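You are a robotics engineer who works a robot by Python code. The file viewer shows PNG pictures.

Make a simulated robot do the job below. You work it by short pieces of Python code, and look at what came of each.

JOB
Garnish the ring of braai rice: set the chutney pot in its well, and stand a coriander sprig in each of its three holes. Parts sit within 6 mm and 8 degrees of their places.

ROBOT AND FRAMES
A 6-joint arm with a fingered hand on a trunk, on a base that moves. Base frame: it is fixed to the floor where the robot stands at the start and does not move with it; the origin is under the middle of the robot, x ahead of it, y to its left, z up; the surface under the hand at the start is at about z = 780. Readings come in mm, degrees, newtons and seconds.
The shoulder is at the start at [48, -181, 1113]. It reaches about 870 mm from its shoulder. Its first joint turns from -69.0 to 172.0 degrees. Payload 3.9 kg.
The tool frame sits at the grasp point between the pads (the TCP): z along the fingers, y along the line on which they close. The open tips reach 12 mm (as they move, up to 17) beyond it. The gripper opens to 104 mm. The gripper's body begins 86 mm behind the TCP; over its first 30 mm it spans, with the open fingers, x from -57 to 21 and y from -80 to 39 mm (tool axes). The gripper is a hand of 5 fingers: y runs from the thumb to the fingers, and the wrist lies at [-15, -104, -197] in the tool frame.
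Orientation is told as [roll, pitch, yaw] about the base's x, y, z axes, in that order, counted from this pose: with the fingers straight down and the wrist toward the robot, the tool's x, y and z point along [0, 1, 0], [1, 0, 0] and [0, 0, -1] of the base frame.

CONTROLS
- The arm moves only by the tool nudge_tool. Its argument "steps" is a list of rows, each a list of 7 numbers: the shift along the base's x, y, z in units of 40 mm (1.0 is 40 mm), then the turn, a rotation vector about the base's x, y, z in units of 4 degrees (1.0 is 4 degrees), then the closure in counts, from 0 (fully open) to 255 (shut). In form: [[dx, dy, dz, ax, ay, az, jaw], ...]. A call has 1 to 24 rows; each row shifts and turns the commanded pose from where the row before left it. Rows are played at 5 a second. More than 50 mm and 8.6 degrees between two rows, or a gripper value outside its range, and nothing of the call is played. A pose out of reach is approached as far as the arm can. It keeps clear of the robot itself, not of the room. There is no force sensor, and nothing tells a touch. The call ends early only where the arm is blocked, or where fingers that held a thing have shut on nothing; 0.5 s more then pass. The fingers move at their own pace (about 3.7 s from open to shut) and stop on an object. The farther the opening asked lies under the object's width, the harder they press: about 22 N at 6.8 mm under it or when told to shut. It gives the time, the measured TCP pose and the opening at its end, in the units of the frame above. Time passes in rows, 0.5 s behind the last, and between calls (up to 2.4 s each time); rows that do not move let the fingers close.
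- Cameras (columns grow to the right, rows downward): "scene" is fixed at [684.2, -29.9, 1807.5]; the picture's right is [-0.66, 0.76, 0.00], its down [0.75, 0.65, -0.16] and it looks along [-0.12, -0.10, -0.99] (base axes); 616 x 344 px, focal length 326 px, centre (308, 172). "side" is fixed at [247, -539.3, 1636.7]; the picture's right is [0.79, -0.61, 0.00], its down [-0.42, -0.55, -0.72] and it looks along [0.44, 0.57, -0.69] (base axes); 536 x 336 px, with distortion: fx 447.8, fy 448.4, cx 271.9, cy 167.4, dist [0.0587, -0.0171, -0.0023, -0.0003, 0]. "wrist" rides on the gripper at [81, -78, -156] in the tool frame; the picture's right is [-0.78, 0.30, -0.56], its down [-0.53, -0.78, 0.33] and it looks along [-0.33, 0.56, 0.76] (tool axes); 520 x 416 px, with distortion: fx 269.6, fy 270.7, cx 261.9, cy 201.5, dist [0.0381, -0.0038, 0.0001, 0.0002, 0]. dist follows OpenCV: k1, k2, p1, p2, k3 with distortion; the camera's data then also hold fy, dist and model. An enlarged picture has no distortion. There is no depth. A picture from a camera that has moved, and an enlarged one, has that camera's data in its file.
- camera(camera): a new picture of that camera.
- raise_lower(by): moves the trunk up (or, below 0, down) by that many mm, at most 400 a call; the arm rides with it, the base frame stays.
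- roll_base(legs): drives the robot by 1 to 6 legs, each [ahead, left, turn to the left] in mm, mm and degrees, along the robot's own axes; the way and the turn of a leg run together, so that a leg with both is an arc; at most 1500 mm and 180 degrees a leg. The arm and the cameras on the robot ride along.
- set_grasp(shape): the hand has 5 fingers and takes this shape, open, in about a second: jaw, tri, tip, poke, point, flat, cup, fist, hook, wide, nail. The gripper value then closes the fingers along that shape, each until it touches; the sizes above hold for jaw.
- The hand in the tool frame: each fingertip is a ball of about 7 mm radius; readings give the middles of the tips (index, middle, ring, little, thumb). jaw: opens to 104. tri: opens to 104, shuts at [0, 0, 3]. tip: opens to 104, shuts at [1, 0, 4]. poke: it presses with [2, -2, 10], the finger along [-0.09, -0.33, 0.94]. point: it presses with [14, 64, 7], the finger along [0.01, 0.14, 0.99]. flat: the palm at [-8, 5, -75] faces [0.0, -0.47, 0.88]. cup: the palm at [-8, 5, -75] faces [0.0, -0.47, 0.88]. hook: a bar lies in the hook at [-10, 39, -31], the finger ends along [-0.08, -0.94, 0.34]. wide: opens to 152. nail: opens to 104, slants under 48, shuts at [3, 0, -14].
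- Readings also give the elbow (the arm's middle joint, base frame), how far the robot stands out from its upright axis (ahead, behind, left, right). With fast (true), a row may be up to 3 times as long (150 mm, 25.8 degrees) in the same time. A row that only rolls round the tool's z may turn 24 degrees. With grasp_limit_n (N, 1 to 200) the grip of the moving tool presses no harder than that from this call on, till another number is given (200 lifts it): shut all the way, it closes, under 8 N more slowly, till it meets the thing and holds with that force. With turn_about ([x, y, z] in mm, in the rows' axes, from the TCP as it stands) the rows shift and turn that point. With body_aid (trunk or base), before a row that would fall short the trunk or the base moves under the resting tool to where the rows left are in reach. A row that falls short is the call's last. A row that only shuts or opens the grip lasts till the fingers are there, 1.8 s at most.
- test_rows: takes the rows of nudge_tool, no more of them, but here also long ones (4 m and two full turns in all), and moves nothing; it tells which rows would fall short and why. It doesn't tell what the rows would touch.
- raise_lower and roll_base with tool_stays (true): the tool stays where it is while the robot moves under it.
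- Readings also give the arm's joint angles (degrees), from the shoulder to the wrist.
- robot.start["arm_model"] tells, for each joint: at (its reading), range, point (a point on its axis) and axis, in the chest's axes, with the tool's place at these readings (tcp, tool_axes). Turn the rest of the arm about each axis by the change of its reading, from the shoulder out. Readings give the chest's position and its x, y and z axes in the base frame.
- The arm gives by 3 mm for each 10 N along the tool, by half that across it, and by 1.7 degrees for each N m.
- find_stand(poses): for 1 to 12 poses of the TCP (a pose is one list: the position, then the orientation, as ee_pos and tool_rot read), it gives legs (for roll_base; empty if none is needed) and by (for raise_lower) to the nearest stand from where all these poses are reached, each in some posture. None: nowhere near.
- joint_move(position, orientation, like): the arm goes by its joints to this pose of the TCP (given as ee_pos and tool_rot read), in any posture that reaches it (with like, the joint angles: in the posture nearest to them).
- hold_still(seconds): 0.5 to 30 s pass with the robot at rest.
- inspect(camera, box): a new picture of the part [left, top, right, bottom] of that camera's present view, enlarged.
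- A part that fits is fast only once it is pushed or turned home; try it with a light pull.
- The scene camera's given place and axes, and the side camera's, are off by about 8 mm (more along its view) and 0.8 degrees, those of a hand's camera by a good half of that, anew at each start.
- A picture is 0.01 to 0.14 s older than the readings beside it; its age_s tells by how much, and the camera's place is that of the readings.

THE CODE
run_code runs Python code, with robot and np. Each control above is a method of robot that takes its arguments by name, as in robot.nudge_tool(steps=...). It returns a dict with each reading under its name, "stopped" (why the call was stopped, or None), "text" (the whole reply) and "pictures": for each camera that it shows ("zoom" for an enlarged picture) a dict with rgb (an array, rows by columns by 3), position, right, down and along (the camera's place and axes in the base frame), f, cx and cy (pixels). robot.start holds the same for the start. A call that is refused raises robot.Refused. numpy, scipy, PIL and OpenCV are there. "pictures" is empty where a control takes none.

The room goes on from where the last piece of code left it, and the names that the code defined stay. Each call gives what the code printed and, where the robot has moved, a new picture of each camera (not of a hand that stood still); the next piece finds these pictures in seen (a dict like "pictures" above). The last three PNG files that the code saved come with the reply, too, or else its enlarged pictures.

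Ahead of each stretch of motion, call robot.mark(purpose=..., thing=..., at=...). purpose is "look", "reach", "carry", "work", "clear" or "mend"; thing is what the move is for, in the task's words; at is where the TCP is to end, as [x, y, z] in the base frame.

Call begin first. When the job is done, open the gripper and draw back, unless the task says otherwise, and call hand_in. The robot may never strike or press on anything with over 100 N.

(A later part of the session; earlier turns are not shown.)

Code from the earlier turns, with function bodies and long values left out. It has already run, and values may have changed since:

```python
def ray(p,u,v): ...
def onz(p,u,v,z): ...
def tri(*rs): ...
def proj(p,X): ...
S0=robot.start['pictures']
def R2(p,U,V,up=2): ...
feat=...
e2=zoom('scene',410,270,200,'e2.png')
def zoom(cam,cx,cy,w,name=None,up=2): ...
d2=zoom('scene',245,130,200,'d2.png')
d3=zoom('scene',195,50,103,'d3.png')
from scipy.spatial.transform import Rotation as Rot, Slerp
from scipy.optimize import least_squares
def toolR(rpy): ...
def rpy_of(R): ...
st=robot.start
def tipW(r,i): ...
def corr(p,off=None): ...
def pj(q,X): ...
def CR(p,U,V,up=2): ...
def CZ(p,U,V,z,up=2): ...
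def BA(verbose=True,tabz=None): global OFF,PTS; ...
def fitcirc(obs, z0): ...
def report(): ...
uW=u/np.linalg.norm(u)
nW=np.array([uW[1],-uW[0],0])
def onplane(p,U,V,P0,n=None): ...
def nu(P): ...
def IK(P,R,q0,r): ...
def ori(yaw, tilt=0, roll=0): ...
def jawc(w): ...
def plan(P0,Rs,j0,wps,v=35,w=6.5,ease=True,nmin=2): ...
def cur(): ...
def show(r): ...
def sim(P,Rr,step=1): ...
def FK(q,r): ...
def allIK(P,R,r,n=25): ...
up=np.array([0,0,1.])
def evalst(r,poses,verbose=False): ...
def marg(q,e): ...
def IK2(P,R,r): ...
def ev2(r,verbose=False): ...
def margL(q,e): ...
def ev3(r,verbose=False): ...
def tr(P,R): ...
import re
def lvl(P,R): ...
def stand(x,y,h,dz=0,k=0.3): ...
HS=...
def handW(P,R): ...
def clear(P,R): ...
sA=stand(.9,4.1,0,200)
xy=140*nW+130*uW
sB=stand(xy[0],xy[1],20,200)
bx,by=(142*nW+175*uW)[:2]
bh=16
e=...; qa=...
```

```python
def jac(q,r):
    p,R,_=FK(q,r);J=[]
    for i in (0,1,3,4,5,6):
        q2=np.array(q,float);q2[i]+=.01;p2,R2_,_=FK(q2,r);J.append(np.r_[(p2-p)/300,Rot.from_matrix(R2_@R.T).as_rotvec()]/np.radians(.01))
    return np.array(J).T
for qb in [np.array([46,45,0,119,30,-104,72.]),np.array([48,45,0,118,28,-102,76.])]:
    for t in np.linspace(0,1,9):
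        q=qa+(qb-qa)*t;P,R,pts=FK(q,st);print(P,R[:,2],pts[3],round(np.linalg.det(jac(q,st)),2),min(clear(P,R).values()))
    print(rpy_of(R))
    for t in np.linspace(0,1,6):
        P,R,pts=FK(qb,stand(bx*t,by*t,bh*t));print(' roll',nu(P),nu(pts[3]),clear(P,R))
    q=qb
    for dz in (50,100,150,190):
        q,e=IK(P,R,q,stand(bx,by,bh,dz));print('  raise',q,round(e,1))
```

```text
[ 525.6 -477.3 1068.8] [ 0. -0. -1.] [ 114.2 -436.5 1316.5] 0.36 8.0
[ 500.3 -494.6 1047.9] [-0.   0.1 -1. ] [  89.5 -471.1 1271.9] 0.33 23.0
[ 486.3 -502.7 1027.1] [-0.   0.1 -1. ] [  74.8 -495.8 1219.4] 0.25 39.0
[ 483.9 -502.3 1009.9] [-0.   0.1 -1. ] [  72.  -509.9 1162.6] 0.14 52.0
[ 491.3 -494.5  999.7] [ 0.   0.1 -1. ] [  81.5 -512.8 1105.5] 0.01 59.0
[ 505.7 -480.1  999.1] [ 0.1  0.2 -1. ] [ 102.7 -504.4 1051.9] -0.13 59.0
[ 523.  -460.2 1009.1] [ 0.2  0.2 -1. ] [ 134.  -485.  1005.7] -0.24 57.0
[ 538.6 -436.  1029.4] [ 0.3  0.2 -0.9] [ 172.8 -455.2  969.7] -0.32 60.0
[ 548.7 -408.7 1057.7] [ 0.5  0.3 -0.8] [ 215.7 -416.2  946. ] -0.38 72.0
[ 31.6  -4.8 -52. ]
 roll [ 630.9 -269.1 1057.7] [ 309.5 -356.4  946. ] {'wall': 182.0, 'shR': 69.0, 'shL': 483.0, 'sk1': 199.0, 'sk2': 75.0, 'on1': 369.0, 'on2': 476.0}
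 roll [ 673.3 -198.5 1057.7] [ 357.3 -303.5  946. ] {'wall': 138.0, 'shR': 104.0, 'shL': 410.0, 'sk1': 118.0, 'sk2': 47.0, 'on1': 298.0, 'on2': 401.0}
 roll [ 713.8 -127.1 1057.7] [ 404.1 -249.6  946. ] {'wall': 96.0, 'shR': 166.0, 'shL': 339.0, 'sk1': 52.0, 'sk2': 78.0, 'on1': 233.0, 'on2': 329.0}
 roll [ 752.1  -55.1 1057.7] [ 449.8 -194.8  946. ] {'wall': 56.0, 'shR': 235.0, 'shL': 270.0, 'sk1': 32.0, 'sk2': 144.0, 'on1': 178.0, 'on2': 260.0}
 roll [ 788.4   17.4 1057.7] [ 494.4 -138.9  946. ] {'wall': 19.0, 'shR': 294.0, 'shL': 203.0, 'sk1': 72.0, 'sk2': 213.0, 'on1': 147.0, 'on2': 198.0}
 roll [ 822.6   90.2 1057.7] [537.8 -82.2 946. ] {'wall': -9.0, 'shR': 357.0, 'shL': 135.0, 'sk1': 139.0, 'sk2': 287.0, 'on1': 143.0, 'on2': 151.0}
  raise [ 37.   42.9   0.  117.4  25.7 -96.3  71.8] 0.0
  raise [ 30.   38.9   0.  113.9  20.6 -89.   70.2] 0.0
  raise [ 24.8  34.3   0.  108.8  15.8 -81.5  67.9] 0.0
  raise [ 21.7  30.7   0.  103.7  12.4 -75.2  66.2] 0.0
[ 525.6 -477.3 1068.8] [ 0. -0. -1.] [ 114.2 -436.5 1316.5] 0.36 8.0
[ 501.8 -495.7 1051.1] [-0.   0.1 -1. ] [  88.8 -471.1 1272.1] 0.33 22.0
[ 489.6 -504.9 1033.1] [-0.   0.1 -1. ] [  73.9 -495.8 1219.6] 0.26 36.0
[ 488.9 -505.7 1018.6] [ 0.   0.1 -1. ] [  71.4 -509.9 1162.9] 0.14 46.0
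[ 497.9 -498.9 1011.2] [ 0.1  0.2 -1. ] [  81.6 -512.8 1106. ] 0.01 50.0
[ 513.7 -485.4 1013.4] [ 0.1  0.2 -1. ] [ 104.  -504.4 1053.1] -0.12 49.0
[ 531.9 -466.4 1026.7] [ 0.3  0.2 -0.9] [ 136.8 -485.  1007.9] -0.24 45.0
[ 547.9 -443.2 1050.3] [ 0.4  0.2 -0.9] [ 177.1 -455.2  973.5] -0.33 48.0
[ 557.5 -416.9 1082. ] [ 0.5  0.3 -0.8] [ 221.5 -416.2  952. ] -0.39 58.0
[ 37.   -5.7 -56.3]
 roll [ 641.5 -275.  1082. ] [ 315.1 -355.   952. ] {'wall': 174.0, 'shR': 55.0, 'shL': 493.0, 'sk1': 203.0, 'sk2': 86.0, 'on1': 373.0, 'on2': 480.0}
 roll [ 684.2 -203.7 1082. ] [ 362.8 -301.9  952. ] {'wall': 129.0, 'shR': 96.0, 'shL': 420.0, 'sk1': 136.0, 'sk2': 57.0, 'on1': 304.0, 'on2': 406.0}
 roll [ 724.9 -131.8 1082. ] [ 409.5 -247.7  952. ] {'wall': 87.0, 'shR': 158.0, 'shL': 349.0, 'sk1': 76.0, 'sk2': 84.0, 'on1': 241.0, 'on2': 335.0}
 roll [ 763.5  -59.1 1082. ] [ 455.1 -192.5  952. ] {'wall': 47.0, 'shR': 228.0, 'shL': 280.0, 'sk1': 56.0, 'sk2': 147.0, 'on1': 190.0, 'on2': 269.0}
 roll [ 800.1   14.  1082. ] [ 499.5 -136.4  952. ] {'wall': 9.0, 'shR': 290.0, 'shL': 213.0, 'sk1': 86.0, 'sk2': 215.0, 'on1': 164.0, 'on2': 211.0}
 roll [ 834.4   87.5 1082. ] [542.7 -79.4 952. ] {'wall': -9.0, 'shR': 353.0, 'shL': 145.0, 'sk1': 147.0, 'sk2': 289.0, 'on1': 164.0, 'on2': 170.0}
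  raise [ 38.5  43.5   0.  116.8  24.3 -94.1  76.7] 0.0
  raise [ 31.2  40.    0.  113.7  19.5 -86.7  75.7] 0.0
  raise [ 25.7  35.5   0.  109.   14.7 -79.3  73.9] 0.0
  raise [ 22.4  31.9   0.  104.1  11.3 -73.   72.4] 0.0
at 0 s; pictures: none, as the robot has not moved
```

```python
for qb in [np.array([35,48,0,133,30,-108,76.]),np.array([36,46,0,134,27,-108,80.])]:
    for t in np.linspace(0,1,9):
        q=qa+(qb-qa)*t;P,R,pts=FK(q,st);print(P,R[:,2],pts[3],round(np.linalg.det(jac(q,st)),2),min(clear(P,R).values()))
    print(rpy_of(R))
    for t in np.linspace(0,1,9):
        P,R,pts=FK(qb,stand(bx*t,by*t,bh*t));print(' roll',nu(P),nu(pts[3]),clear(P,R))
    q=qb
    for dz in (50,100,150,190):
        q,e=IK(P,R,q,stand(bx,by,bh,dz));print('  raise',q,round(e,1))
```

```text
[ 525.6 -477.3 1068.8] [ 0. -0. -1.] [ 114.2 -436.5 1316.5] 0.36 8.0
[ 494.1 -483.7 1032.3] [-0.1  0.  -1. ] [  93.4 -470.  1272.8] 0.33 30.0
[ 474.2 -481.4 1001.1] [-0.1  0.1 -1. ] [  80.  -494.4 1222.1] 0.25 59.0
[ 465.9 -472.1  977.5] [-0.1  0.1 -1. ] [  75.1 -508.9 1167.2] 0.15 81.0
[ 467.7 -457.2  963.9] [-0.1  0.1 -1. ] [  79.4 -513.1 1110.9] 0.04 97.0
[ 476.4 -438.1  961.9] [-0.   0.1 -1. ] [  92.7 -506.7 1056.2] -0.06 106.0
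[ 487.5 -416.1  971.9] [ 0.1  0.1 -1. ] [ 114.2 -490.  1006. ] -0.13 110.0
[ 496.2 -393.3  992.5] [ 0.2  0.2 -1. ] [ 142.3 -463.5  962.7] -0.16 109.0
[ 498.  -371.4 1020.1] [ 0.4  0.2 -0.9] [ 175.2 -428.1  928.5] -0.17 118.0
[ 25.2  -6.5 -48.7]
 roll [ 572.8 -245.1 1020.1] [ 273.  -377.7  928.5] {'wall': 238.0, 'shR': 136.0, 'shL': 461.0, 'sk1': 202.0, 'sk2': 118.0, 'on1': 374.0, 'on2': 479.0}
 roll [ 598.7 -203.1 1020.1] [ 303.8 -346.   928.5] {'wall': 211.0, 'shR': 147.0, 'shL': 416.0, 'sk1': 151.0, 'sk2': 100.0, 'on1': 325.0, 'on2': 432.0}
 roll [ 624.  -160.8 1020.1] [ 334.2 -314.   928.5] {'wall': 185.0, 'shR': 166.0, 'shL': 371.0, 'sk1': 102.0, 'sk2': 96.0, 'on1': 278.0, 'on2': 387.0}
 roll [ 648.5 -118.3 1020.1] [ 364.3 -281.4  928.5] {'wall': 160.0, 'shR': 195.0, 'shL': 327.0, 'sk1': 58.0, 'sk2': 105.0, 'on1': 232.0, 'on2': 342.0}
 roll [ 672.3  -75.5 1020.1] [ 393.9 -248.5  928.5] {'wall': 135.0, 'shR': 229.0, 'shL': 282.0, 'sk1': 31.0, 'sk2': 130.0, 'on1': 189.0, 'on2': 298.0}
 roll [ 695.4  -32.6 1020.1] [ 423.2 -215.2  928.5] {'wall': 112.0, 'shR': 268.0, 'shL': 239.0, 'sk1': 27.0, 'sk2': 165.0, 'on1': 151.0, 'on2': 255.0}
 roll [ 717.7   10.6 1020.1] [ 452.1 -181.4  928.5] {'wall': 89.0, 'shR': 309.0, 'shL': 196.0, 'sk1': 47.0, 'sk2': 205.0, 'on1': 123.0, 'on2': 213.0}
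 roll [ 739.3   53.8 1020.1] [ 480.5 -147.3  928.5] {'wall': 67.0, 'shR': 343.0, 'shL': 154.0, 'sk1': 87.0, 'sk2': 246.0, 'on1': 104.0, 'on2': 175.0}
 roll [ 760.1   97.2 1020.1] [ 508.6 -112.8  928.5] {'wall': 45.0, 'shR': 377.0, 'shL': 113.0, 'sk1': 128.0, 'sk2': 290.0, 'on1': 98.0, 'on2': 143.0}
  raise [  26.6   42.3    0.   130.    21.7 -101.2   72.3] 0.0
  raise [ 20.1  35.9   0.  125.4  14.2 -93.8  68.2] 0.0
  raise [ 15.2  30.    0.  119.3   8.3 -85.6  64.9] 0.0
  raise [ 12.1  25.9   0.  113.6   4.6 -78.6  62.9] 0.0
[ 525.6 -477.3 1068.8] [ 0. -0. -1.] [ 114.2 -436.5 1316.5] 0.36 8.0
[ 494.3 -483.6 1032. ] [-0.1  0.1 -1. ] [  93.  -470.7 1271.6] 0.32 31.0
[ 475.3 -480.6 1000.7] [-0.1  0.1 -1. ] [  79.5 -495.4 1219.5] 0.25 59.0
[ 468.5 -470.4  977.7] [-0.1  0.1 -1. ] [  75.1 -509.6 1163.1] 0.14 81.0
[ 472.  -454.2  965.5] [-0.1  0.1 -1. ] [  80.3 -512.9 1105.5] 0.03 96.0
[ 482.2 -433.7  965.7] [-0.   0.1 -1. ] [  95.  -505.2 1049.9] -0.07 105.0
[ 494.1 -410.8  978.8] [ 0.1  0.2 -1. ] [ 118.1 -486.7  999.2] -0.14 105.0
[ 502.4 -387.5 1002.9] [ 0.3  0.2 -0.9] [ 148.  -458.1  956.3] -0.17 106.0
[ 502.5 -365.9 1033.7] [ 0.5  0.2 -0.9] [ 182.3 -420.2  923.2] -0.17 119.0
[ 30.5  -6.9 -52.5]
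 roll [ 575.8 -238.7 1033.7] [ 278.1 -368.3  923.2] {'wall': 237.0, 'shR': 131.0, 'shL': 463.0, 'sk1': 200.0, 'sk2': 119.0, 'on1': 373.0, 'on2': 471.0}
 roll [ 601.6 -196.5 1033.7] [ 308.5 -336.5  923.2] {'wall': 211.0, 'shR': 150.0, 'shL': 418.0, 'sk1': 150.0, 'sk2': 103.0, 'on1': 328.0, 'on2': 425.0}
 roll [ 626.6 -154.2 1033.7] [ 338.6 -304.3  923.2] {'wall': 184.0, 'shR': 169.0, 'shL': 373.0, 'sk1': 102.0, 'sk2': 100.0, 'on1': 281.0, 'on2': 380.0}
 roll [ 650.9 -111.5 1033.7] [ 368.3 -271.6  923.2] {'wall': 159.0, 'shR': 197.0, 'shL': 329.0, 'sk1': 60.0, 'sk2': 112.0, 'on1': 237.0, 'on2': 336.0}
 roll [ 674.4  -68.7 1033.7] [ 397.6 -238.5  923.2] {'wall': 135.0, 'shR': 232.0, 'shL': 284.0, 'sk1': 36.0, 'sk2': 136.0, 'on1': 196.0, 'on2': 293.0}
 roll [ 697.3  -25.7 1033.7] [ 426.5 -205.1  923.2] {'wall': 111.0, 'shR': 270.0, 'shL': 241.0, 'sk1': 33.0, 'sk2': 172.0, 'on1': 161.0, 'on2': 251.0}
 roll [ 719.4   17.5 1033.7] [ 455.1 -171.2  923.2] {'wall': 88.0, 'shR': 311.0, 'shL': 198.0, 'sk1': 55.0, 'sk2': 211.0, 'on1': 132.0, 'on2': 212.0}
 roll [ 740.7   60.9 1033.7] [ 483.2 -137.   923.2] {'wall': 66.0, 'shR': 347.0, 'shL': 155.0, 'sk1': 94.0, 'sk2': 252.0, 'on1': 115.0, 'on2': 176.0}
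 roll [ 761.3  104.3 1033.7] [ 510.8 -102.4  923.2] {'wall': 45.0, 'shR': 381.0, 'shL': 115.0, 'sk1': 134.0, 'sk2': 295.0, 'on1': 110.0, 'on2': 147.0}
  raise [  27.    40.9    0.   131.2   19.2 -100.5   77. ] 0.0
  raise [ 20.2  34.9   0.  126.7  12.  -92.7  73.3] 0.0
  raise [ 14.9  29.2   0.  120.8   6.4 -84.2  70.3] 0.0
  raise [ 11.7  25.2   0.  115.1   2.7 -77.   68.6] 0.0
at 0 s; pictures: none, as the robot has not moved
```

```python
P1=np.array([420,-420,1085.]);R1=ori(-20)
rows1,P,Rr=plan(*cur(),0,[(P1,R1,0)]);sim(P,Rr);print([min(clear(p,R).values()) for p,R in zip(P,Rr)])
print(robot.test_rows(steps=rows1)['text'])
q1,e=IK(P1,R1,st['joint angles'],st)
for t in np.linspace(0,1,7):
    P,R,pts=FK(q1,stand(bx*t,by*t,bh*t));print(' roll',nu(P),pts[3],clear(P,R))
sB=stand(bx,by,bh,190)
qa2,e=IK(P+190*up,R,q1,sB);print(qa2,e)
Pb=775*nW+0*uW+1040*up
qb,e=IK(Pb,ori(-62,8),[40,20,0,80,-17,-90,60],sB);print(qb,e)
for t in np.linspace(0,1,11):
    P,R,pts=FK(qa2+(qb-qa2)*t,sB);print(nu(P),R[:,2],pts[3],clear(P,R))
```

```text
[ 625.7 -339.1 1065.1] [ -1.9 129.4   0.   96.8 123.1 -38.9   8.3] 0.0 elb [ 217.  -397.5 1314.2] wr [ 527.9 -378.7 1262.3]
[ 610.7 -335.  1067.7] [  3.6 124.8   0.  102.7 111.6 -42.5  19.3] 0.0 elb [ 200.4 -418.  1298.7] wr [ 511.2 -370.2 1264.9]
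[ 580.7 -326.7 1072.8] [ 14.1 115.1   0.  112.1  95.4 -54.3  34.8] 0.0 elb [ 178.2 -452.3 1255.6] wr [ 478.4 -352.8 1270. ]
[ 550.6 -318.4 1077.9] [ 25.3 103.5   0.  119.9  84.8 -70.9  44.7] 0.0 elb [ 174.2 -476.  1195.7] wr [ 446.5 -335.3 1275.1]
[ 520.6 -310.1 1083. ] [ 39.9  85.1   0.  126.2  75.1 -96.2  50.1] 2.5 elb [ 209.4 -475.5 1104.5] wr [ 417.6 -316.  1281.6]
[ 508.6 -306.8 1085. ] [ 41.1  84.9   0.  128.4  75.2 -99.1  53.5] 5.4 elb [ 210.3 -475.2 1104.2] wr [ 407.8 -306.8 1285.2]
[9.0, 20.0, 46.0, 70.0, 97.0, 109.0]
would fall short: row 4, 5 (row 4: the arm can't take that pose from this posture; short by 5.0 mm and 1.0 degrees; another posture of the arm reaches the last pose; with body_aid the robot looks for a place from which the rows are in reach)
fingertips at the last pose, as now bent (base frame): [[475.0, -434.0, 1084.0], [470.0, -450.0, 1083.0], [465.0, -466.0, 1087.0], [458.0, -480.0, 1106.0], [363.0, -400.0, 1085.0]]
 roll [ 511.7 -308.6 1087.1] [  89.1 -515.9 1104.2] {'wall': 290.0, 'shR': 105.0, 'shL': 513.0, 'sk1': 273.0, 'sk2': 183.0, 'on1': 448.0, 'on2': 558.0}
 roll [ 549.1 -255.3 1087.1] [ 142.9 -488.6 1104.2] {'wall': 252.0, 'shR': 99.0, 'shL': 454.0, 'sk1': 210.0, 'sk2': 150.0, 'on1': 387.0, 'on2': 495.0}
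 roll [ 585.5 -201.4 1087.1] [ 196.6 -460.1 1104.2] {'wall': 215.0, 'shR': 127.0, 'shL': 395.0, 'sk1': 151.0, 'sk2': 125.0, 'on1': 328.0, 'on2': 434.0}
 roll [ 620.6 -146.9 1087.1] [ 249.9 -430.6 1104.2] {'wall': 179.0, 'shR': 176.0, 'shL': 336.0, 'sk1': 103.0, 'sk2': 132.0, 'on1': 273.0, 'on2': 374.0}
 roll [ 654.6  -91.9 1087.1] [ 302.9 -400.  1104.2] {'wall': 145.0, 'shR': 229.0, 'shL': 278.0, 'sk1': 76.0, 'sk2': 163.0, 'on1': 224.0, 'on2': 317.0}
 roll [ 687.4  -36.5 1087.1] [ 355.5 -368.3 1104.2] {'wall': 112.0, 'shR': 276.0, 'shL': 220.0, 'sk1': 81.0, 'sk2': 211.0, 'on1': 187.0, 'on2': 265.0}
 roll [ 718.9   19.4 1087.1] [ 407.7 -335.6 1104.2] {'wall': 80.0, 'shR': 321.0, 'shL': 164.0, 'sk1': 124.0, 'sk2': 265.0, 'on1': 168.0, 'on2': 220.0}
[  44.6   58.2    0.   120.6   54.4 -115.    39.6] 23.202090931417434
[  27.8   25.9    0.    98.9   -9.2 -106.9   68.5] 4.796876657390719e-13
[ 713.7    7.2 1267.9] [ 0.  0. -1.] [ 435.7 -277.4 1200.4] {'wall': 85.0, 'shR': 305.0, 'shL': 187.0, 'sk1': 265.0, 'sk2': 357.0, 'on1': 351.0, 'on2': 383.0}
[ 730.2    8.9 1251.1] [ 0.   0.1 -1. ] [ 439.7 -265.6 1184.6] {'wall': 69.0, 'shR': 305.0, 'shL': 179.0, 'sk1': 247.0, 'sk2': 341.0, 'on1': 334.0, 'on2': 369.0}
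[ 744.9    9.6 1232.3] [ 0.1  0.1 -1. ] [ 442.3 -253.3 1168.8] {'wall': 56.0, 'shR': 306.0, 'shL': 174.0, 'sk1': 227.0, 'sk2': 322.0, 'on1': 315.0, 'on2': 354.0}
[ 757.6    9.6 1211.5] [ 0.1  0.1 -1. ] [ 443.5 -240.5 1153.1] {'wall': 45.0, 'shR': 311.0, 'shL': 171.0, 'sk1': 206.0, 'sk2': 303.0, 'on1': 295.0, 'on2': 339.0}
[ 768.     9.  1189.2] [ 0.1  0.2 -1. ] [ 443.4 -227.2 1137.5] {'wall': 36.0, 'shR': 314.0, 'shL': 169.0, 'sk1': 184.0, 'sk2': 283.0, 'on1': 274.0, 'on2': 322.0}
[ 775.9    7.8 1165.5] [ 0.1  0.2 -1. ] [ 441.8 -213.6 1122.2] {'wall': 30.0, 'shR': 311.0, 'shL': 166.0, 'sk1': 160.0, 'sk2': 263.0, 'on1': 252.0, 'on2': 298.0}
[ 781.1    6.3 1140.8] [ 0.1  0.2 -1. ] [ 439.  -199.7 1107.3] {'wall': 26.0, 'shR': 308.0, 'shL': 164.0, 'sk1': 136.0, 'sk2': 245.0, 'on1': 230.0, 'on2': 274.0}
[ 783.7    4.6 1115.5] [ 0.1  0.1 -1. ] [ 434.8 -185.4 1092.9] {'wall': 26.0, 'shR': 305.0, 'shL': 162.0, 'sk1': 112.0, 'sk2': 228.0, 'on1': 208.0, 'on2': 251.0}
[ 783.4    2.8 1090. ] [ 0.1  0.1 -1. ] [ 429.4 -170.9 1079.1] {'wall': 29.0, 'shR': 306.0, 'shL': 159.0, 'sk1': 88.0, 'sk2': 213.0, 'on1': 182.0, 'on2': 228.0}
[ 780.5    1.3 1064.7] [ 0.1  0.1 -1. ] [ 422.8 -156.1 1066. ] {'wall': 35.0, 'shR': 309.0, 'shL': 155.0, 'sk1': 65.0, 'sk2': 202.0, 'on1': 158.0, 'on2': 207.0}
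[ 775.    0. 1040.] [ 0.1  0.1 -1. ] [ 415.1 -141.1 1053.6] {'wall': 44.0, 'shR': 314.0, 'shL': 151.0, 'sk1': 44.0, 'sk2': 195.0, 'on1': 135.0, 'on2': 189.0}
at 0 s; pictures: scene, wrist, side
```

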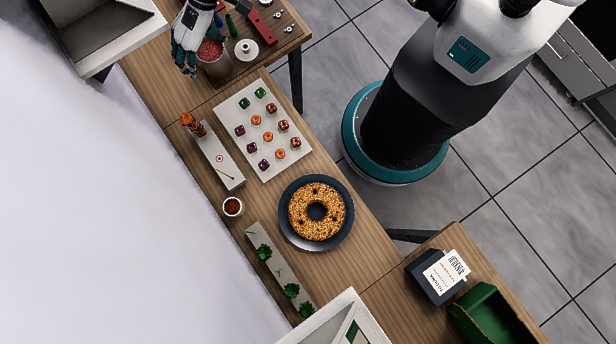

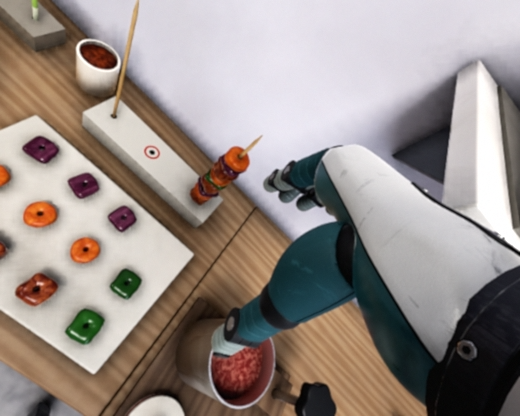

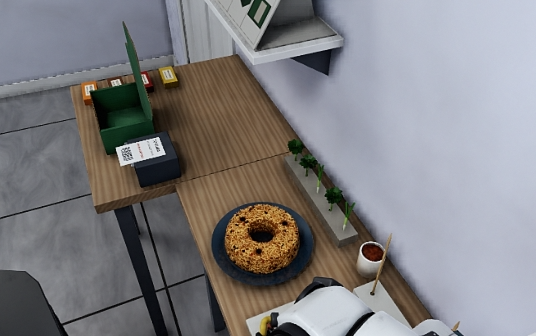

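```python
sE=stand(bx,by,bh)
def cost(x):
    q=np.array([x[0],x[1],0,*x[2:]]);P,R,_=FK(q,st);Pe,Re,_=FK(q,sE);W=handW(Pe,Re)
    return [(P[2]-1050)/10,((W@nW+HS[:,3]).max()-815)/8,(Pe@uW-20)/40,(np.linalg.det(jac(q,st))+.16)/.02,(q[5]+109)/.5,R[0,2]/.25,R[1,2]/.25,(rpy_of(R)[2]+35)/15]
s=least_squares(cost,[48,60,122,50,-109,50]);qb=np.array([s.x[0],s.x[1],0,*s.x[2:]]);print(qb)
for t in np.linspace(0,1,9):
    q=qa+(qb-qa)*t;P,R,pts=FK(q,st);print(P,R[:,2],pts[3],round(np.linalg.det(jac(q,st)),2),min(clear(P,R).values()))
Pj,Rj,qj=P,R,qb;print(rpy_of(R))
for t in np.linspace(0,1,9):
    P,R,pts=FK(qb,stand(bx*t,by*t,bh*t));print(' roll',nu(P),nu(pts[3]),clear(P,R))
q=qb
for dz in (25,50,100,150,190):
    q,e=IK(P,R,q,stand(bx,by,bh,dz));print('  raise',q,round(e,1))
```

```text
[  43.5   69.8    0.   121.7   67.3 -109.    56.9]
[ 525.6 -477.3 1068.8] [ 0. -0. -1.] [ 114.2 -436.5 1316.5] 0.36 8.0
[ 495.  -481.5 1054.8] [-0.1  0.1 -1. ] [  91.4 -461.9 1287. ] 0.35 27.0
[ 471.3 -481.2 1041.9] [-0.1  0.1 -1. ] [  75.2 -482.6 1252.3] 0.31 46.0
[ 454.7 -477.3 1031.5] [-0.2  0.1 -1. ] [  66.4 -498.2 1214.1] 0.23 61.0
[ 444.9 -470.8 1024.7] [-0.2  0.1 -1. ] [  65.6 -508.3 1174.2] 0.14 73.0
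[ 441.  -462.  1022.6] [-0.2  0.2 -1. ] [  73.1 -512.9 1134.7] 0.04 80.0
[ 441.6 -451.2 1026. ] [-0.1  0.2 -1. ] [  88.4 -511.8 1097.4] -0.04 86.0
[ 445.  -438.6 1035.1] [-0.1  0.2 -1. ] [ 110.9 -505.  1064.2] -0.11 92.0
[ 448.9 -424.4 1049.9] [-0.   0.2 -1. ] [ 139.3 -492.7 1036.5] -0.16 99.0
[  7.3   6.3 -28.1]
 roll [ 537.8 -308.3 1049.9] [ 253.7 -449.  1036.5] {'wall': 266.0, 'shR': 97.0, 'shL': 510.0, 'sk1': 254.0, 'sk2': 149.0, 'on1': 427.0, 'on2': 543.0}
 roll [ 566.  -267.5 1049.9] [ 286.9 -418.  1036.5] {'wall': 237.0, 'shR': 93.0, 'shL': 465.0, 'sk1': 204.0, 'sk2': 120.0, 'on1': 379.0, 'on2': 495.0}
 roll [ 593.5 -226.3 1049.9] [ 319.9 -386.5 1036.5] {'wall': 209.0, 'shR': 105.0, 'shL': 420.0, 'sk1': 154.0, 'sk2': 97.0, 'on1': 331.0, 'on2': 447.0}
 roll [ 620.3 -184.8 1049.9] [ 352.4 -354.4 1036.5] {'wall': 181.0, 'shR': 133.0, 'shL': 375.0, 'sk1': 105.0, 'sk2': 86.0, 'on1': 285.0, 'on2': 399.0}
 roll [ 646.5 -143.  1049.9] [ 384.7 -321.9 1036.5] {'wall': 154.0, 'shR': 170.0, 'shL': 331.0, 'sk1': 61.0, 'sk2': 93.0, 'on1': 241.0, 'on2': 353.0}
 roll [ 671.9 -100.9 1049.9] [ 416.5 -288.8 1036.5] {'wall': 128.0, 'shR': 206.0, 'shL': 287.0, 'sk1': 33.0, 'sk2': 123.0, 'on1': 199.0, 'on2': 307.0}
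 roll [ 696.6  -58.5 1049.9] [ 448.  -255.2 1036.5] {'wall': 103.0, 'shR': 239.0, 'shL': 245.0, 'sk1': 24.0, 'sk2': 162.0, 'on1': 164.0, 'on2': 264.0}
 roll [ 720.7  -16.  1049.9] [ 479.  -221.2 1036.5] {'wall': 79.0, 'shR': 275.0, 'shL': 203.0, 'sk1': 55.0, 'sk2': 204.0, 'on1': 137.0, 'on2': 224.0}
 roll [ 743.9   26.8 1049.9] [ 509.6 -186.7 1036.5] {'wall': 55.0, 'shR': 314.0, 'shL': 163.0, 'sk1': 97.0, 'sk2': 246.0, 'on1': 124.0, 'on2': 188.0}
  raise [  36.2   72.1    0.   122.2   66.3 -102.5   58. ] 0.0
  raise [ 30.5  71.9   0.  122.1  63.7 -98.4  58.2] 0.0
  raise [ 23.9  64.4   0.  120.3  54.6 -96.7  55. ] 0.0
  raise [ 20.1  54.6   0.  116.4  44.4 -95.8  49.2] 0.0
  raise [ 17.6  47.4   0.  112.1  37.2 -93.6  44.3] 0.0
at 0 s; pictures: none, as the robot has not moved
```

```python
qb=np.array([42,59,0,127.5,49,-109,72.])
for t in np.linspace(0,1,9):
    q=qa+(qb-qa)*t;P,R,pts=FK(q,st);print(P,R[:,2],pts[3],round(np.linalg.det(jac(q,st)),2),min(clear(P,R).values()))
Pj,Rj,qj=P,R,qb;print(rpy_of(R))
for t in np.linspace(0,1,9):
    P,R,pts=FK(qb,stand(bx*t,by*t,bh*t));print(' roll',nu(P),nu(pts[3]),clear(P,R))
q=qb
for dz in (25,50,100,150,190):
    s_=stand(bx,by,bh,dz);q,e=IK(P,R,q,s_);print('  raise',q,round(e,1),round(np.linalg.det(jac(q,s_)),2))
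```

```text
[ 525.6 -477.3 1068.8] [ 0. -0. -1.] [ 114.2 -436.5 1316.5] 0.36 8.0
[ 494.9 -482.2 1046.1] [-0.1  0.1 -1. ] [  91.5 -466.  1280.3] 0.34 28.0
[ 473.7 -480.7 1026.3] [-0.1  0.1 -1. ] [  76.3 -488.8 1237.9] 0.28 48.0
[ 462.2 -474.3 1011.1] [-0.1  0.1 -1. ] [  69.9 -504.3 1191.6] 0.19 65.0
[ 459.4 -463.9 1002.5] [-0.1  0.1 -1. ] [  72.8 -512.2 1143.8] 0.09 76.0
[ 463.4 -450.2 1001.7] [-0.1  0.2 -1. ] [  85.1 -512.1 1097.2] -0.01 83.0
[ 471.4 -433.9 1009.8] [-0.   0.2 -1. ] [ 106.  -504.2 1054.3] -0.1 88.0
[ 480.1 -415.5 1026.4] [ 0.1  0.2 -1. ] [ 134.4 -488.7 1017.1] -0.15 97.0
[ 485.9 -395.9 1050.2] [ 0.2  0.2 -0.9] [ 168.4 -465.9  987.7] -0.17 105.0
[ 18.7  -1.8 -41.6]
 roll [ 566.9 -271.7 1050.2] [ 275.5 -416.   987.7] {'wall': 241.0, 'shR': 103.0, 'shL': 482.0, 'sk1': 221.0, 'sk2': 125.0, 'on1': 400.0, 'on2': 516.0}
 roll [ 593.8 -229.9 1050.2] [ 307.6 -384.2  987.7] {'wall': 213.0, 'shR': 113.0, 'shL': 437.0, 'sk1': 171.0, 'sk2': 101.0, 'on1': 352.0, 'on2': 467.0}
 roll [ 620.  -187.8 1050.2] [ 339.3 -352.   987.7] {'wall': 186.0, 'shR': 131.0, 'shL': 392.0, 'sk1': 121.0, 'sk2': 89.0, 'on1': 305.0, 'on2': 420.0}
 roll [ 645.4 -145.4 1050.2] [ 370.7 -319.3  987.7] {'wall': 160.0, 'shR': 161.0, 'shL': 347.0, 'sk1': 75.0, 'sk2': 93.0, 'on1': 261.0, 'on2': 373.0}
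 roll [ 670.2 -102.7 1050.2] [ 401.7 -286.1  987.7] {'wall': 135.0, 'shR': 198.0, 'shL': 303.0, 'sk1': 42.0, 'sk2': 113.0, 'on1': 219.0, 'on2': 328.0}
 roll [ 694.2  -59.8 1050.2] [ 432.3 -252.4  987.7] {'wall': 111.0, 'shR': 239.0, 'shL': 260.0, 'sk1': 26.0, 'sk2': 148.0, 'on1': 182.0, 'on2': 284.0}
 roll [ 717.5  -16.7 1050.2] [ 462.4 -218.3  987.7] {'wall': 87.0, 'shR': 276.0, 'shL': 217.0, 'sk1': 44.0, 'sk2': 188.0, 'on1': 153.0, 'on2': 243.0}
 roll [ 740.    26.6 1050.2] [ 492.2 -183.8  987.7] {'wall': 64.0, 'shR': 311.0, 'shL': 176.0, 'sk1': 79.0, 'sk2': 230.0, 'on1': 134.0, 'on2': 207.0}
 roll [ 761.8   70.  1050.2] [ 521.5 -148.9  987.7] {'wall': 42.0, 'shR': 347.0, 'shL': 135.0, 'sk1': 120.0, 'sk2': 273.0, 'on1': 127.0, 'on2': 176.0}
  raise [  36.3   58.7    0.   127.3   46.2 -104.9   72.1] 0.0 -0.17
  raise [  31.6   56.6    0.   126.6   42.4 -102.1   71.1] 0.0 -0.2
  raise [ 24.7  49.6   0.  123.6  33.7 -97.7  66.8] 0.0 -0.29
  raise [ 19.7  42.1   0.  118.9  25.6 -92.5  61.7] 0.0 -0.43
  raise [ 16.6  36.7   0.  114.1  20.2 -87.4  58. ] 0.0 -0.57
at 0 s; pictures: none, as the robot has not moved
```

```python
robot.mark(purpose='reach',thing='chutney pot',at=[779,-232,834])
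last=robot.joint_move(position=[float(a) for a in Pj+[-2,0,-2]],orientation=[float(a) for a in rpy_of(Rj)],like=[float(a) for a in qj]);print(last['text'])
for t in np.linspace(0,1,9):
    P,R,pts=FK(last['joint angles'],stand(bx*t,by*t,bh*t));print(' roll',nu(P),nu(pts[3]),clear(P,R))
```

```text
clock: 3.3
ee_pos: [485.0, -395.1, 1047.6]
tool_rot: [18.7, -1.6, -41.7]
opening: 103.8
shape: jaw
fingertips: [[5.9, 58.1, 2.6], [-11.3, 59.2, 4.4], [-28.6, 58.6, 0.1], [-42.4, 57.3, -18.9], [0.2, -58.9, 2.3]]
joint angles: [19.0, 100.1, 0.0, 130.0, 66.9, -71.0, 92.8]
elbow: [65.6, -508.2, 1178.4]
trunk travel left (down, up): [-223.0, 234.0]
robot x, y, heading: [0.9, 4.1, 0.0]
stands out: [544.0, 284.0, 284.0, 586.0]
chest position: [10.5, -5.1, 1117.5]
chest axes: [[0.9895, 0.0005, -0.1446], [0.0, 1.0, 0.0038], [0.1446, -0.0037, 0.9895]]
 roll [ 563.9 -269.7 1051.5] [ 187.6 -481.1 1175.4] {'wall': 244.0, 'shR': 105.0, 'shL': 480.0, 'sk1': 222.0, 'sk2': 128.0, 'on1': 400.0, 'on2': 515.0}
 roll [ 590.7 -228.  1051.5] [ 222.  -452.4 1175.4] {'wall': 216.0, 'shR': 116.0, 'shL': 435.0, 'sk1': 172.0, 'sk2': 104.0, 'on1': 352.0, 'on2': 467.0}
 roll [ 616.9 -186.  1051.5] [ 256.2 -423.1 1175.4] {'wall': 189.0, 'shR': 135.0, 'shL': 390.0, 'sk1': 123.0, 'sk2': 92.0, 'on1': 306.0, 'on2': 419.0}
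 roll [ 642.3 -143.7 1051.5] [ 290.1 -393.3 1175.4] {'wall': 163.0, 'shR': 164.0, 'shL': 346.0, 'sk1': 77.0, 'sk2': 97.0, 'on1': 261.0, 'on2': 373.0}
 roll [ 667.  -101.1 1051.5] [ 323.7 -362.8 1175.4] {'wall': 138.0, 'shR': 200.0, 'shL': 302.0, 'sk1': 46.0, 'sk2': 116.0, 'on1': 220.0, 'on2': 327.0}
 roll [ 690.9  -58.3 1051.5] [ 357.  -331.9 1175.4] {'wall': 114.0, 'shR': 241.0, 'shL': 258.0, 'sk1': 30.0, 'sk2': 151.0, 'on1': 183.0, 'on2': 284.0}
 roll [ 714.2  -15.3 1051.5] [ 390.  -300.4 1175.4] {'wall': 90.0, 'shR': 279.0, 'shL': 215.0, 'sk1': 46.0, 'sk2': 190.0, 'on1': 154.0, 'on2': 243.0}
 roll [ 736.7   27.8 1051.5] [ 422.7 -268.3 1175.4] {'wall': 67.0, 'shR': 313.0, 'shL': 174.0, 'sk1': 80.0, 'sk2': 232.0, 'on1': 135.0, 'on2': 207.0}
 roll [ 758.4   71.2 1051.5] [ 454.9 -235.8 1175.4] {'wall': 45.0, 'shR': 349.0, 'shL': 133.0, 'sk1': 122.0, 'sk2': 275.0, 'on1': 128.0, 'on2': 176.0}
at 3 s; pictures: scene, wrist, side
```

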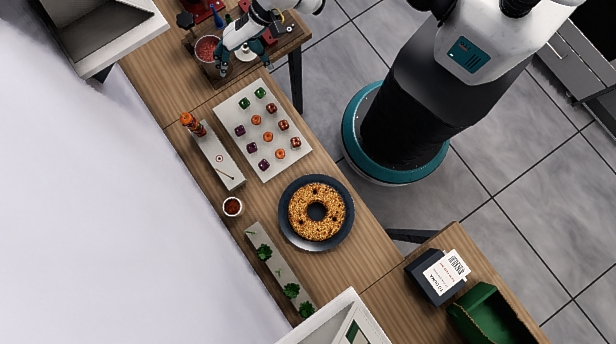

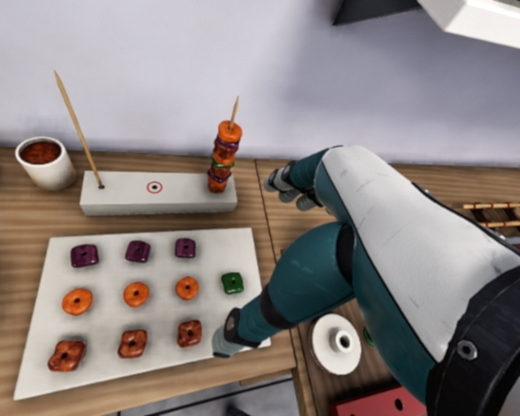

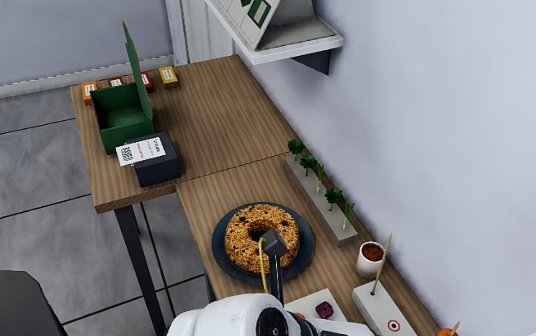

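```python
i1=zoom('wrist',140,130,280,'i1.png')
i2=zoom('wrist',145,300,290,'i2.png')
i3=zoom('scene',245,52,150,'i3.png')
P0,R0_=cur()
for lift in (190,0):
    sA=stand(.9,4.1,0,190);qa2,e=IK(P0+lift*up,R0_,last['joint angles'],sA);print(qa2,e)
    Pb=770*nW+20*uW+1010*up
    qb,e=IK(Pb,ori(-62,8),[40,20,0,80,-17,-90,60],sB);print(qb,e,allIK(Pb,ori(-62,8),sB))
    for t in np.linspace(0,1,9):
        P,R,pts=FK(qa2+(qb-qa2)*t,sB);print(nu(P),R[:,2],clear(P,R))
```

```text
[ -7.8 125.8   0.  119.7  71.9 -42.2 103. ] 4.841148865928535e-13
[  26.    21.3    0.    97.1  -13.7 -103.5   69.3] 7.980868077254509e-12 [array([-49. , 140.6,   0. , 110.7,  59.9, -47.9, 156.7]), array([  26. ,   21.3,    0. ,   97.1,  -13.7, -103.5,   69.3])]
[ 760.7   70.2 1237.6] [ 0.2  0.3 -0.9] {'wall': 43.0, 'shR': 348.0, 'shL': 135.0, 'sk1': 252.0, 'sk2': 357.0, 'on1': 314.0, 'on2': 341.0}
[ 790.6   24.1 1242.5] [ 0.3  0.2 -0.9] {'wall': 14.0, 'shR': 308.0, 'shL': 176.0, 'sk1': 246.0, 'sk2': 331.0, 'on1': 322.0, 'on2': 350.0}
[ 814.1  -20.5 1233.6] [ 0.4  0.2 -0.9] {'wall': -8.0, 'shR': 276.0, 'shL': 212.0, 'sk1': 223.0, 'sk2': 299.0, 'on1': 308.0, 'on2': 353.0}
[ 829.7  -58.  1210.6] [ 0.4  0.1 -0.9] {'wall': -9.0, 'shR': 242.0, 'shL': 238.0, 'sk1': 186.0, 'sk2': 261.0, 'on1': 288.0, 'on2': 348.0}
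[ 836.7  -82.5 1174.9] [ 0.4  0.1 -0.9] {'wall': -9.0, 'shR': 218.0, 'shL': 252.0, 'sk1': 146.0, 'sk2': 219.0, 'on1': 260.0, 'on2': 332.0}
[ 834.5  -88.9 1130.4] [ 0.4  0.  -0.9] {'wall': -9.0, 'shR': 211.0, 'shL': 248.0, 'sk1': 107.0, 'sk2': 177.0, 'on1': 221.0, 'on2': 303.0}
[ 822.9  -73.7 1083.2] [ 0.3  0.  -0.9] {'wall': -7.0, 'shR': 232.0, 'shL': 227.0, 'sk1': 85.0, 'sk2': 151.0, 'on1': 174.0, 'on2': 261.0}
[ 801.5  -36.5 1040.7] [ 0.2  0.  -1. ] {'wall': 16.0, 'shR': 279.0, 'shL': 187.0, 'sk1': 45.0, 'sk2': 162.0, 'on1': 127.0, 'on2': 208.0}
[ 770.   20. 1010.] [ 0.1  0.1 -1. ] {'wall': 49.0, 'shR': 342.0, 'shL': 131.0, 'sk1': 48.0, 'sk2': 211.0, 'on1': 111.0, 'on2': 158.0}
[ 16.2  36.6   0.  114.1  20.1 -87.3  58.1] 1.2769617845903762e-11
[  26.    21.3    0.    97.1  -13.7 -103.5   69.3] 7.980868077254509e-12 [array([  26. ,   21.3,    0. ,   97.1,  -13.7, -103.5,   69.3]), array([-49. , 140.6,   0. , 110.7,  59.9, -47.9, 156.7])]
[ 760.7   70.2 1047.6] [ 0.2  0.3 -0.9] {'wall': 43.0, 'shR': 347.0, 'shL': 135.0, 'sk1': 119.0, 'sk2': 273.0, 'on1': 124.0, 'on2': 173.0}
[ 767.    60.5 1042.2] [ 0.2  0.3 -1. ] {'wall': 38.0, 'shR': 351.0, 'shL': 136.0, 'sk1': 107.0, 'sk2': 261.0, 'on1': 120.0, 'on2': 178.0}
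[ 771.6   51.6 1036.7] [ 0.2  0.2 -1. ] {'wall': 34.0, 'shR': 355.0, 'shL': 136.0, 'sk1': 95.0, 'sk2': 251.0, 'on1': 117.0, 'on2': 175.0}
[ 774.8   43.5 1031.3] [ 0.2  0.2 -1. ] {'wall': 32.0, 'shR': 352.0, 'shL': 137.0, 'sk1': 84.0, 'sk2': 241.0, 'on1': 114.0, 'on2': 171.0}
[ 776.4   36.5 1026.2] [ 0.2  0.2 -1. ] {'wall': 32.0, 'shR': 349.0, 'shL': 137.0, 'sk1': 74.0, 'sk2': 232.0, 'on1': 113.0, 'on2': 168.0}
[ 776.6   30.6 1021.4] [ 0.2  0.1 -1. ] {'wall': 34.0, 'shR': 346.0, 'shL': 136.0, 'sk1': 66.0, 'sk2': 225.0, 'on1': 112.0, 'on2': 165.0}
[ 775.6   25.8 1017. ] [ 0.2  0.1 -1. ] {'wall': 38.0, 'shR': 343.0, 'shL': 135.0, 'sk1': 58.0, 'sk2': 219.0, 'on1': 111.0, 'on2': 163.0}
[ 773.3   22.3 1013.1] [ 0.1  0.1 -1. ] {'wall': 43.0, 'shR': 342.0, 'shL': 133.0, 'sk1': 52.0, 'sk2': 214.0, 'on1': 111.0, 'on2': 160.0}
[ 770.   20. 1010.] [ 0.1  0.1 -1. ] {'wall': 49.0, 'shR': 342.0, 'shL': 131.0, 'sk1': 48.0, 'sk2': 211.0, 'on1': 111.0, 'on2': 158.0}
at 3 s; pictures: i1.png, i2.png, i3.png
```

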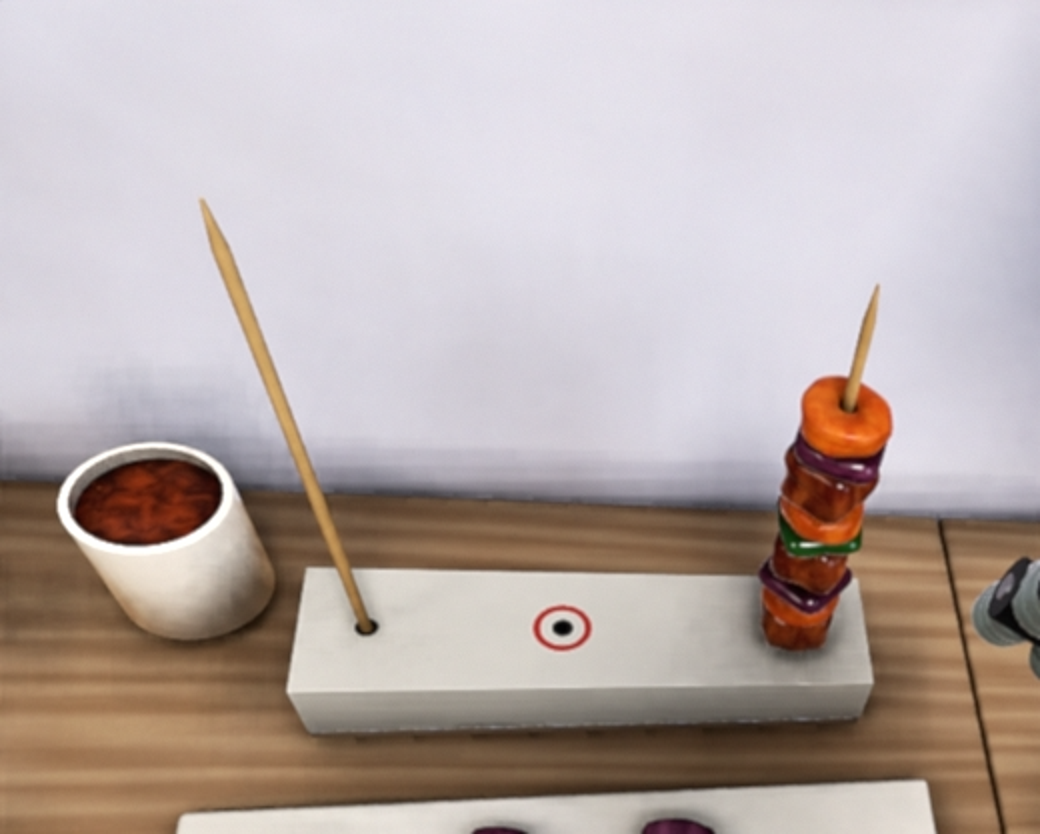

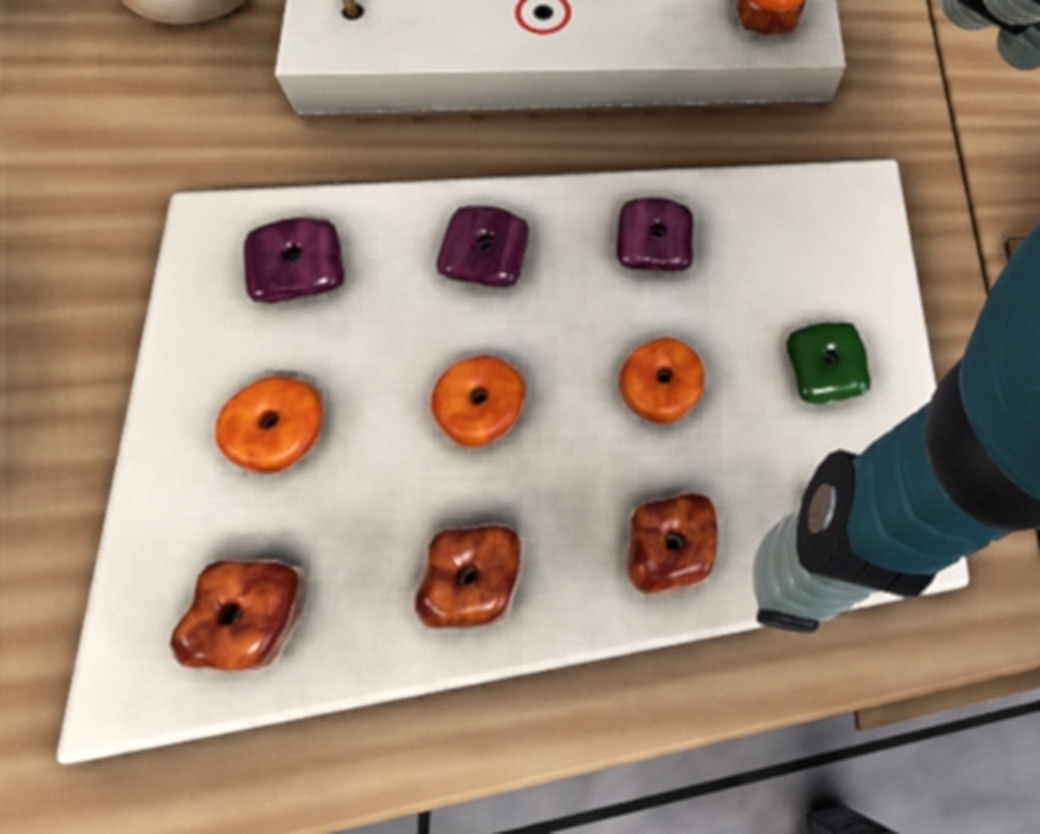

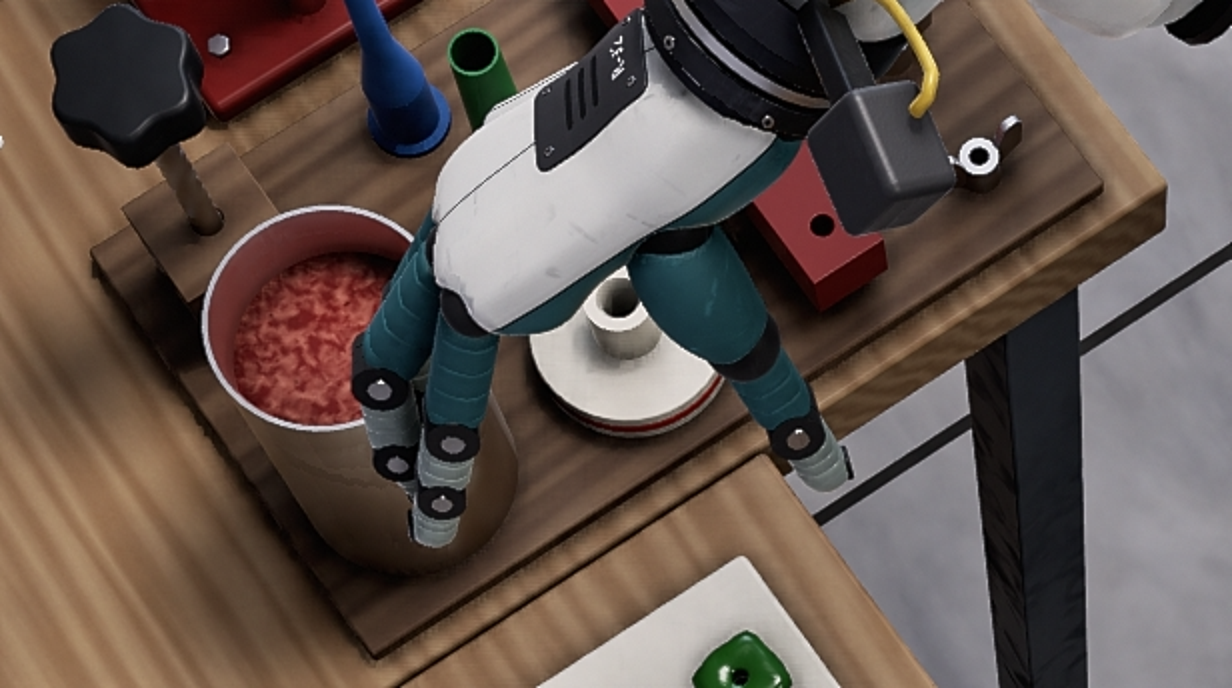

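```python
for k,a in dict(skewtip=(i1,202,199),skewhole=(i1,365,627),standc=(i1,287,692),target=(i1,562.5,627.5),sk2=(i1,878,285),tabj=(i1,940,519),p1=(i2,292,253),p2=(i2,485.5,242),p3=(i2,658,230.5),o1=(i2,479,396.5),o2=(i2,664,375.5),g1=(i2,830,358),m1=(i2,675,541),bc1=(i2,896,159)).items(): feat[k].append(a)
feat['o3']=[(i2,269,419.5),(d2,831,488)];feat['m2']=[(i2,467.5,575),(d2,854,307)];feat['m3']=[(i2,230,614),(d2,930,413)]
BA(False);report()
sA=stand(.9,4.1,0,190);qa2,e=IK(P0+190*up,R0_,last['joint angles'],sA)
for n_,u_,z_,yw,tl in [(690,60,1030,-62,0),(690,90,1030,-55,0),(720,70,1030,-62,0),(740,20,1050,-69,0)]:
    Pb=n_*nW+u_*uW+z_*up
    qb,e=IK(Pb,ori(yw,tl),[40,20,0,80,-17,-90,60],sB);print(n_,u_,allIK(Pb,ori(yw,tl),sB))
    for s_ in (sB,sA):
        L=[FK(qa2+(qb-qa2)*t,s_) for t in np.linspace(0,1,15)];C=[clear(P,R) for P,R,_ in L]
        a,b=L[0][0],L[-1][0];d=(b-a)/np.linalg.norm(b-a)
        print('   ',{k:min(c[k] for c in C) for k in C[0]},round(max(np.linalg.norm(np.cross(P-a,d)) for P,_,_ in L)))
```

```text
cost 21.00395114621246
scene [ 3.79 -6.15  8.19  0.58  0.3   0.13] [2.23 2.99 3.75 0.15 0.11 0.18]
side [ 3.88  3.7  -9.66  0.14  0.34 -0.86] [2.44 2.18 3.24 0.11 0.16 0.15]
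wrist [ 3.16  0.63 -3.07 -0.45 -0.3   0.35] [0.73 0.75 1.84 0.13 0.11 0.18]
table 782.0017538049229 rack 812.397544425015 ring 834.7416985965823
pot rim (array([ 773.6, -233.4,   27.8,  845.8]), np.float64(0.2817865134111308))
pot foot (array([ 775.1, -232.4,   27.6,  783. ]), np.float64(0.3744085425620547))
holes [[582.5 -79.4 834.7]
 [676.8 -52.2 834.7]
 [606.1  15.5 834.8]] centre [621.8 -38.7 834.7] [56.6 56.6 56.4]
well bottom (array([620.9, -38.6,  30.2, 790. ]), np.float64(0.17952480069110166))
ring outer (array([622.3, -38.7,  85.5, 812. ]), np.float64(0.19116669998619784))
plate (array([621.2, -39.7, 117.4, 800.7]), np.float64(0.4684966646357367))
hole dia 12.232629597534448
s1 [803.2 -71.8 812.4]
s2 [834.1  53.1 812.4]
s3 [849.1 115.4 812.4]
crowns (array([802.9, -75.6, 868.7]), [0.3, 0.3]) (array([833.2,  50.5, 866.4]), [0.0, 0.0]) (array([844.6, 114.4, 865.7]), [0.1, 0.1])
wall [[ 808.6 -339.2  782. ]
 [ 864.8 -118.5  782. ]
 [ 921.2  112.4  782. ]
 [ 944.9  214.1  782. ]
 [ 805.6 -343.4  782. ]]
690 60 []
    {'wall': -8.0, 'shR': 232.0, 'shL': 74.0, 'sk1': 46.0, 'sk2': 170.0, 'on1': 125.0, 'on2': 191.0} 161
    {'wall': 225.0, 'shR': 15.0, 'shL': 416.0, 'sk1': 261.0, 'sk2': 195.0, 'on1': 402.0, 'on2': 477.0} 161
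690 90 [array([  27. ,    3.7,    0. ,  105.6,  -34. , -112.7,   51.2])]
    {'wall': -8.0, 'shR': 244.0, 'shL': 46.0, 'sk1': 66.0, 'sk2': 186.0, 'on1': 123.0, 'on2': 173.0} 161
    {'wall': 223.0, 'shR': 13.0, 'shL': 389.0, 'sk1': 265.0, 'sk2': 175.0, 'on1': 394.0, 'on2': 462.0} 161
720 70 [array([  30.5,    8.4,    0. ,   98.4,  -30.9, -113.4,   58.5])]
    {'wall': -9.0, 'shR': 214.0, 'shL': 66.0, 'sk1': 48.0, 'sk2': 163.0, 'on1': 115.0, 'on2': 171.0} 180
    {'wall': 220.0, 'shR': 10.0, 'shL': 409.0, 'sk1': 239.0, 'sk2': 176.0, 'on1': 386.0, 'on2': 464.0} 180
740 20 []
    {'wall': -9.0, 'shR': 187.0, 'shL': 115.0, 'sk1': 41.0, 'sk2': 147.0, 'on1': 144.0, 'on2': 184.0} 182
    {'wall': 220.0, 'shR': 10.0, 'shL': 461.0, 'sk1': 247.0, 'sk2': 190.0, 'on1': 415.0, 'on2': 503.0} 182
at 3 s; pictures: none, as the robot has not moved
```

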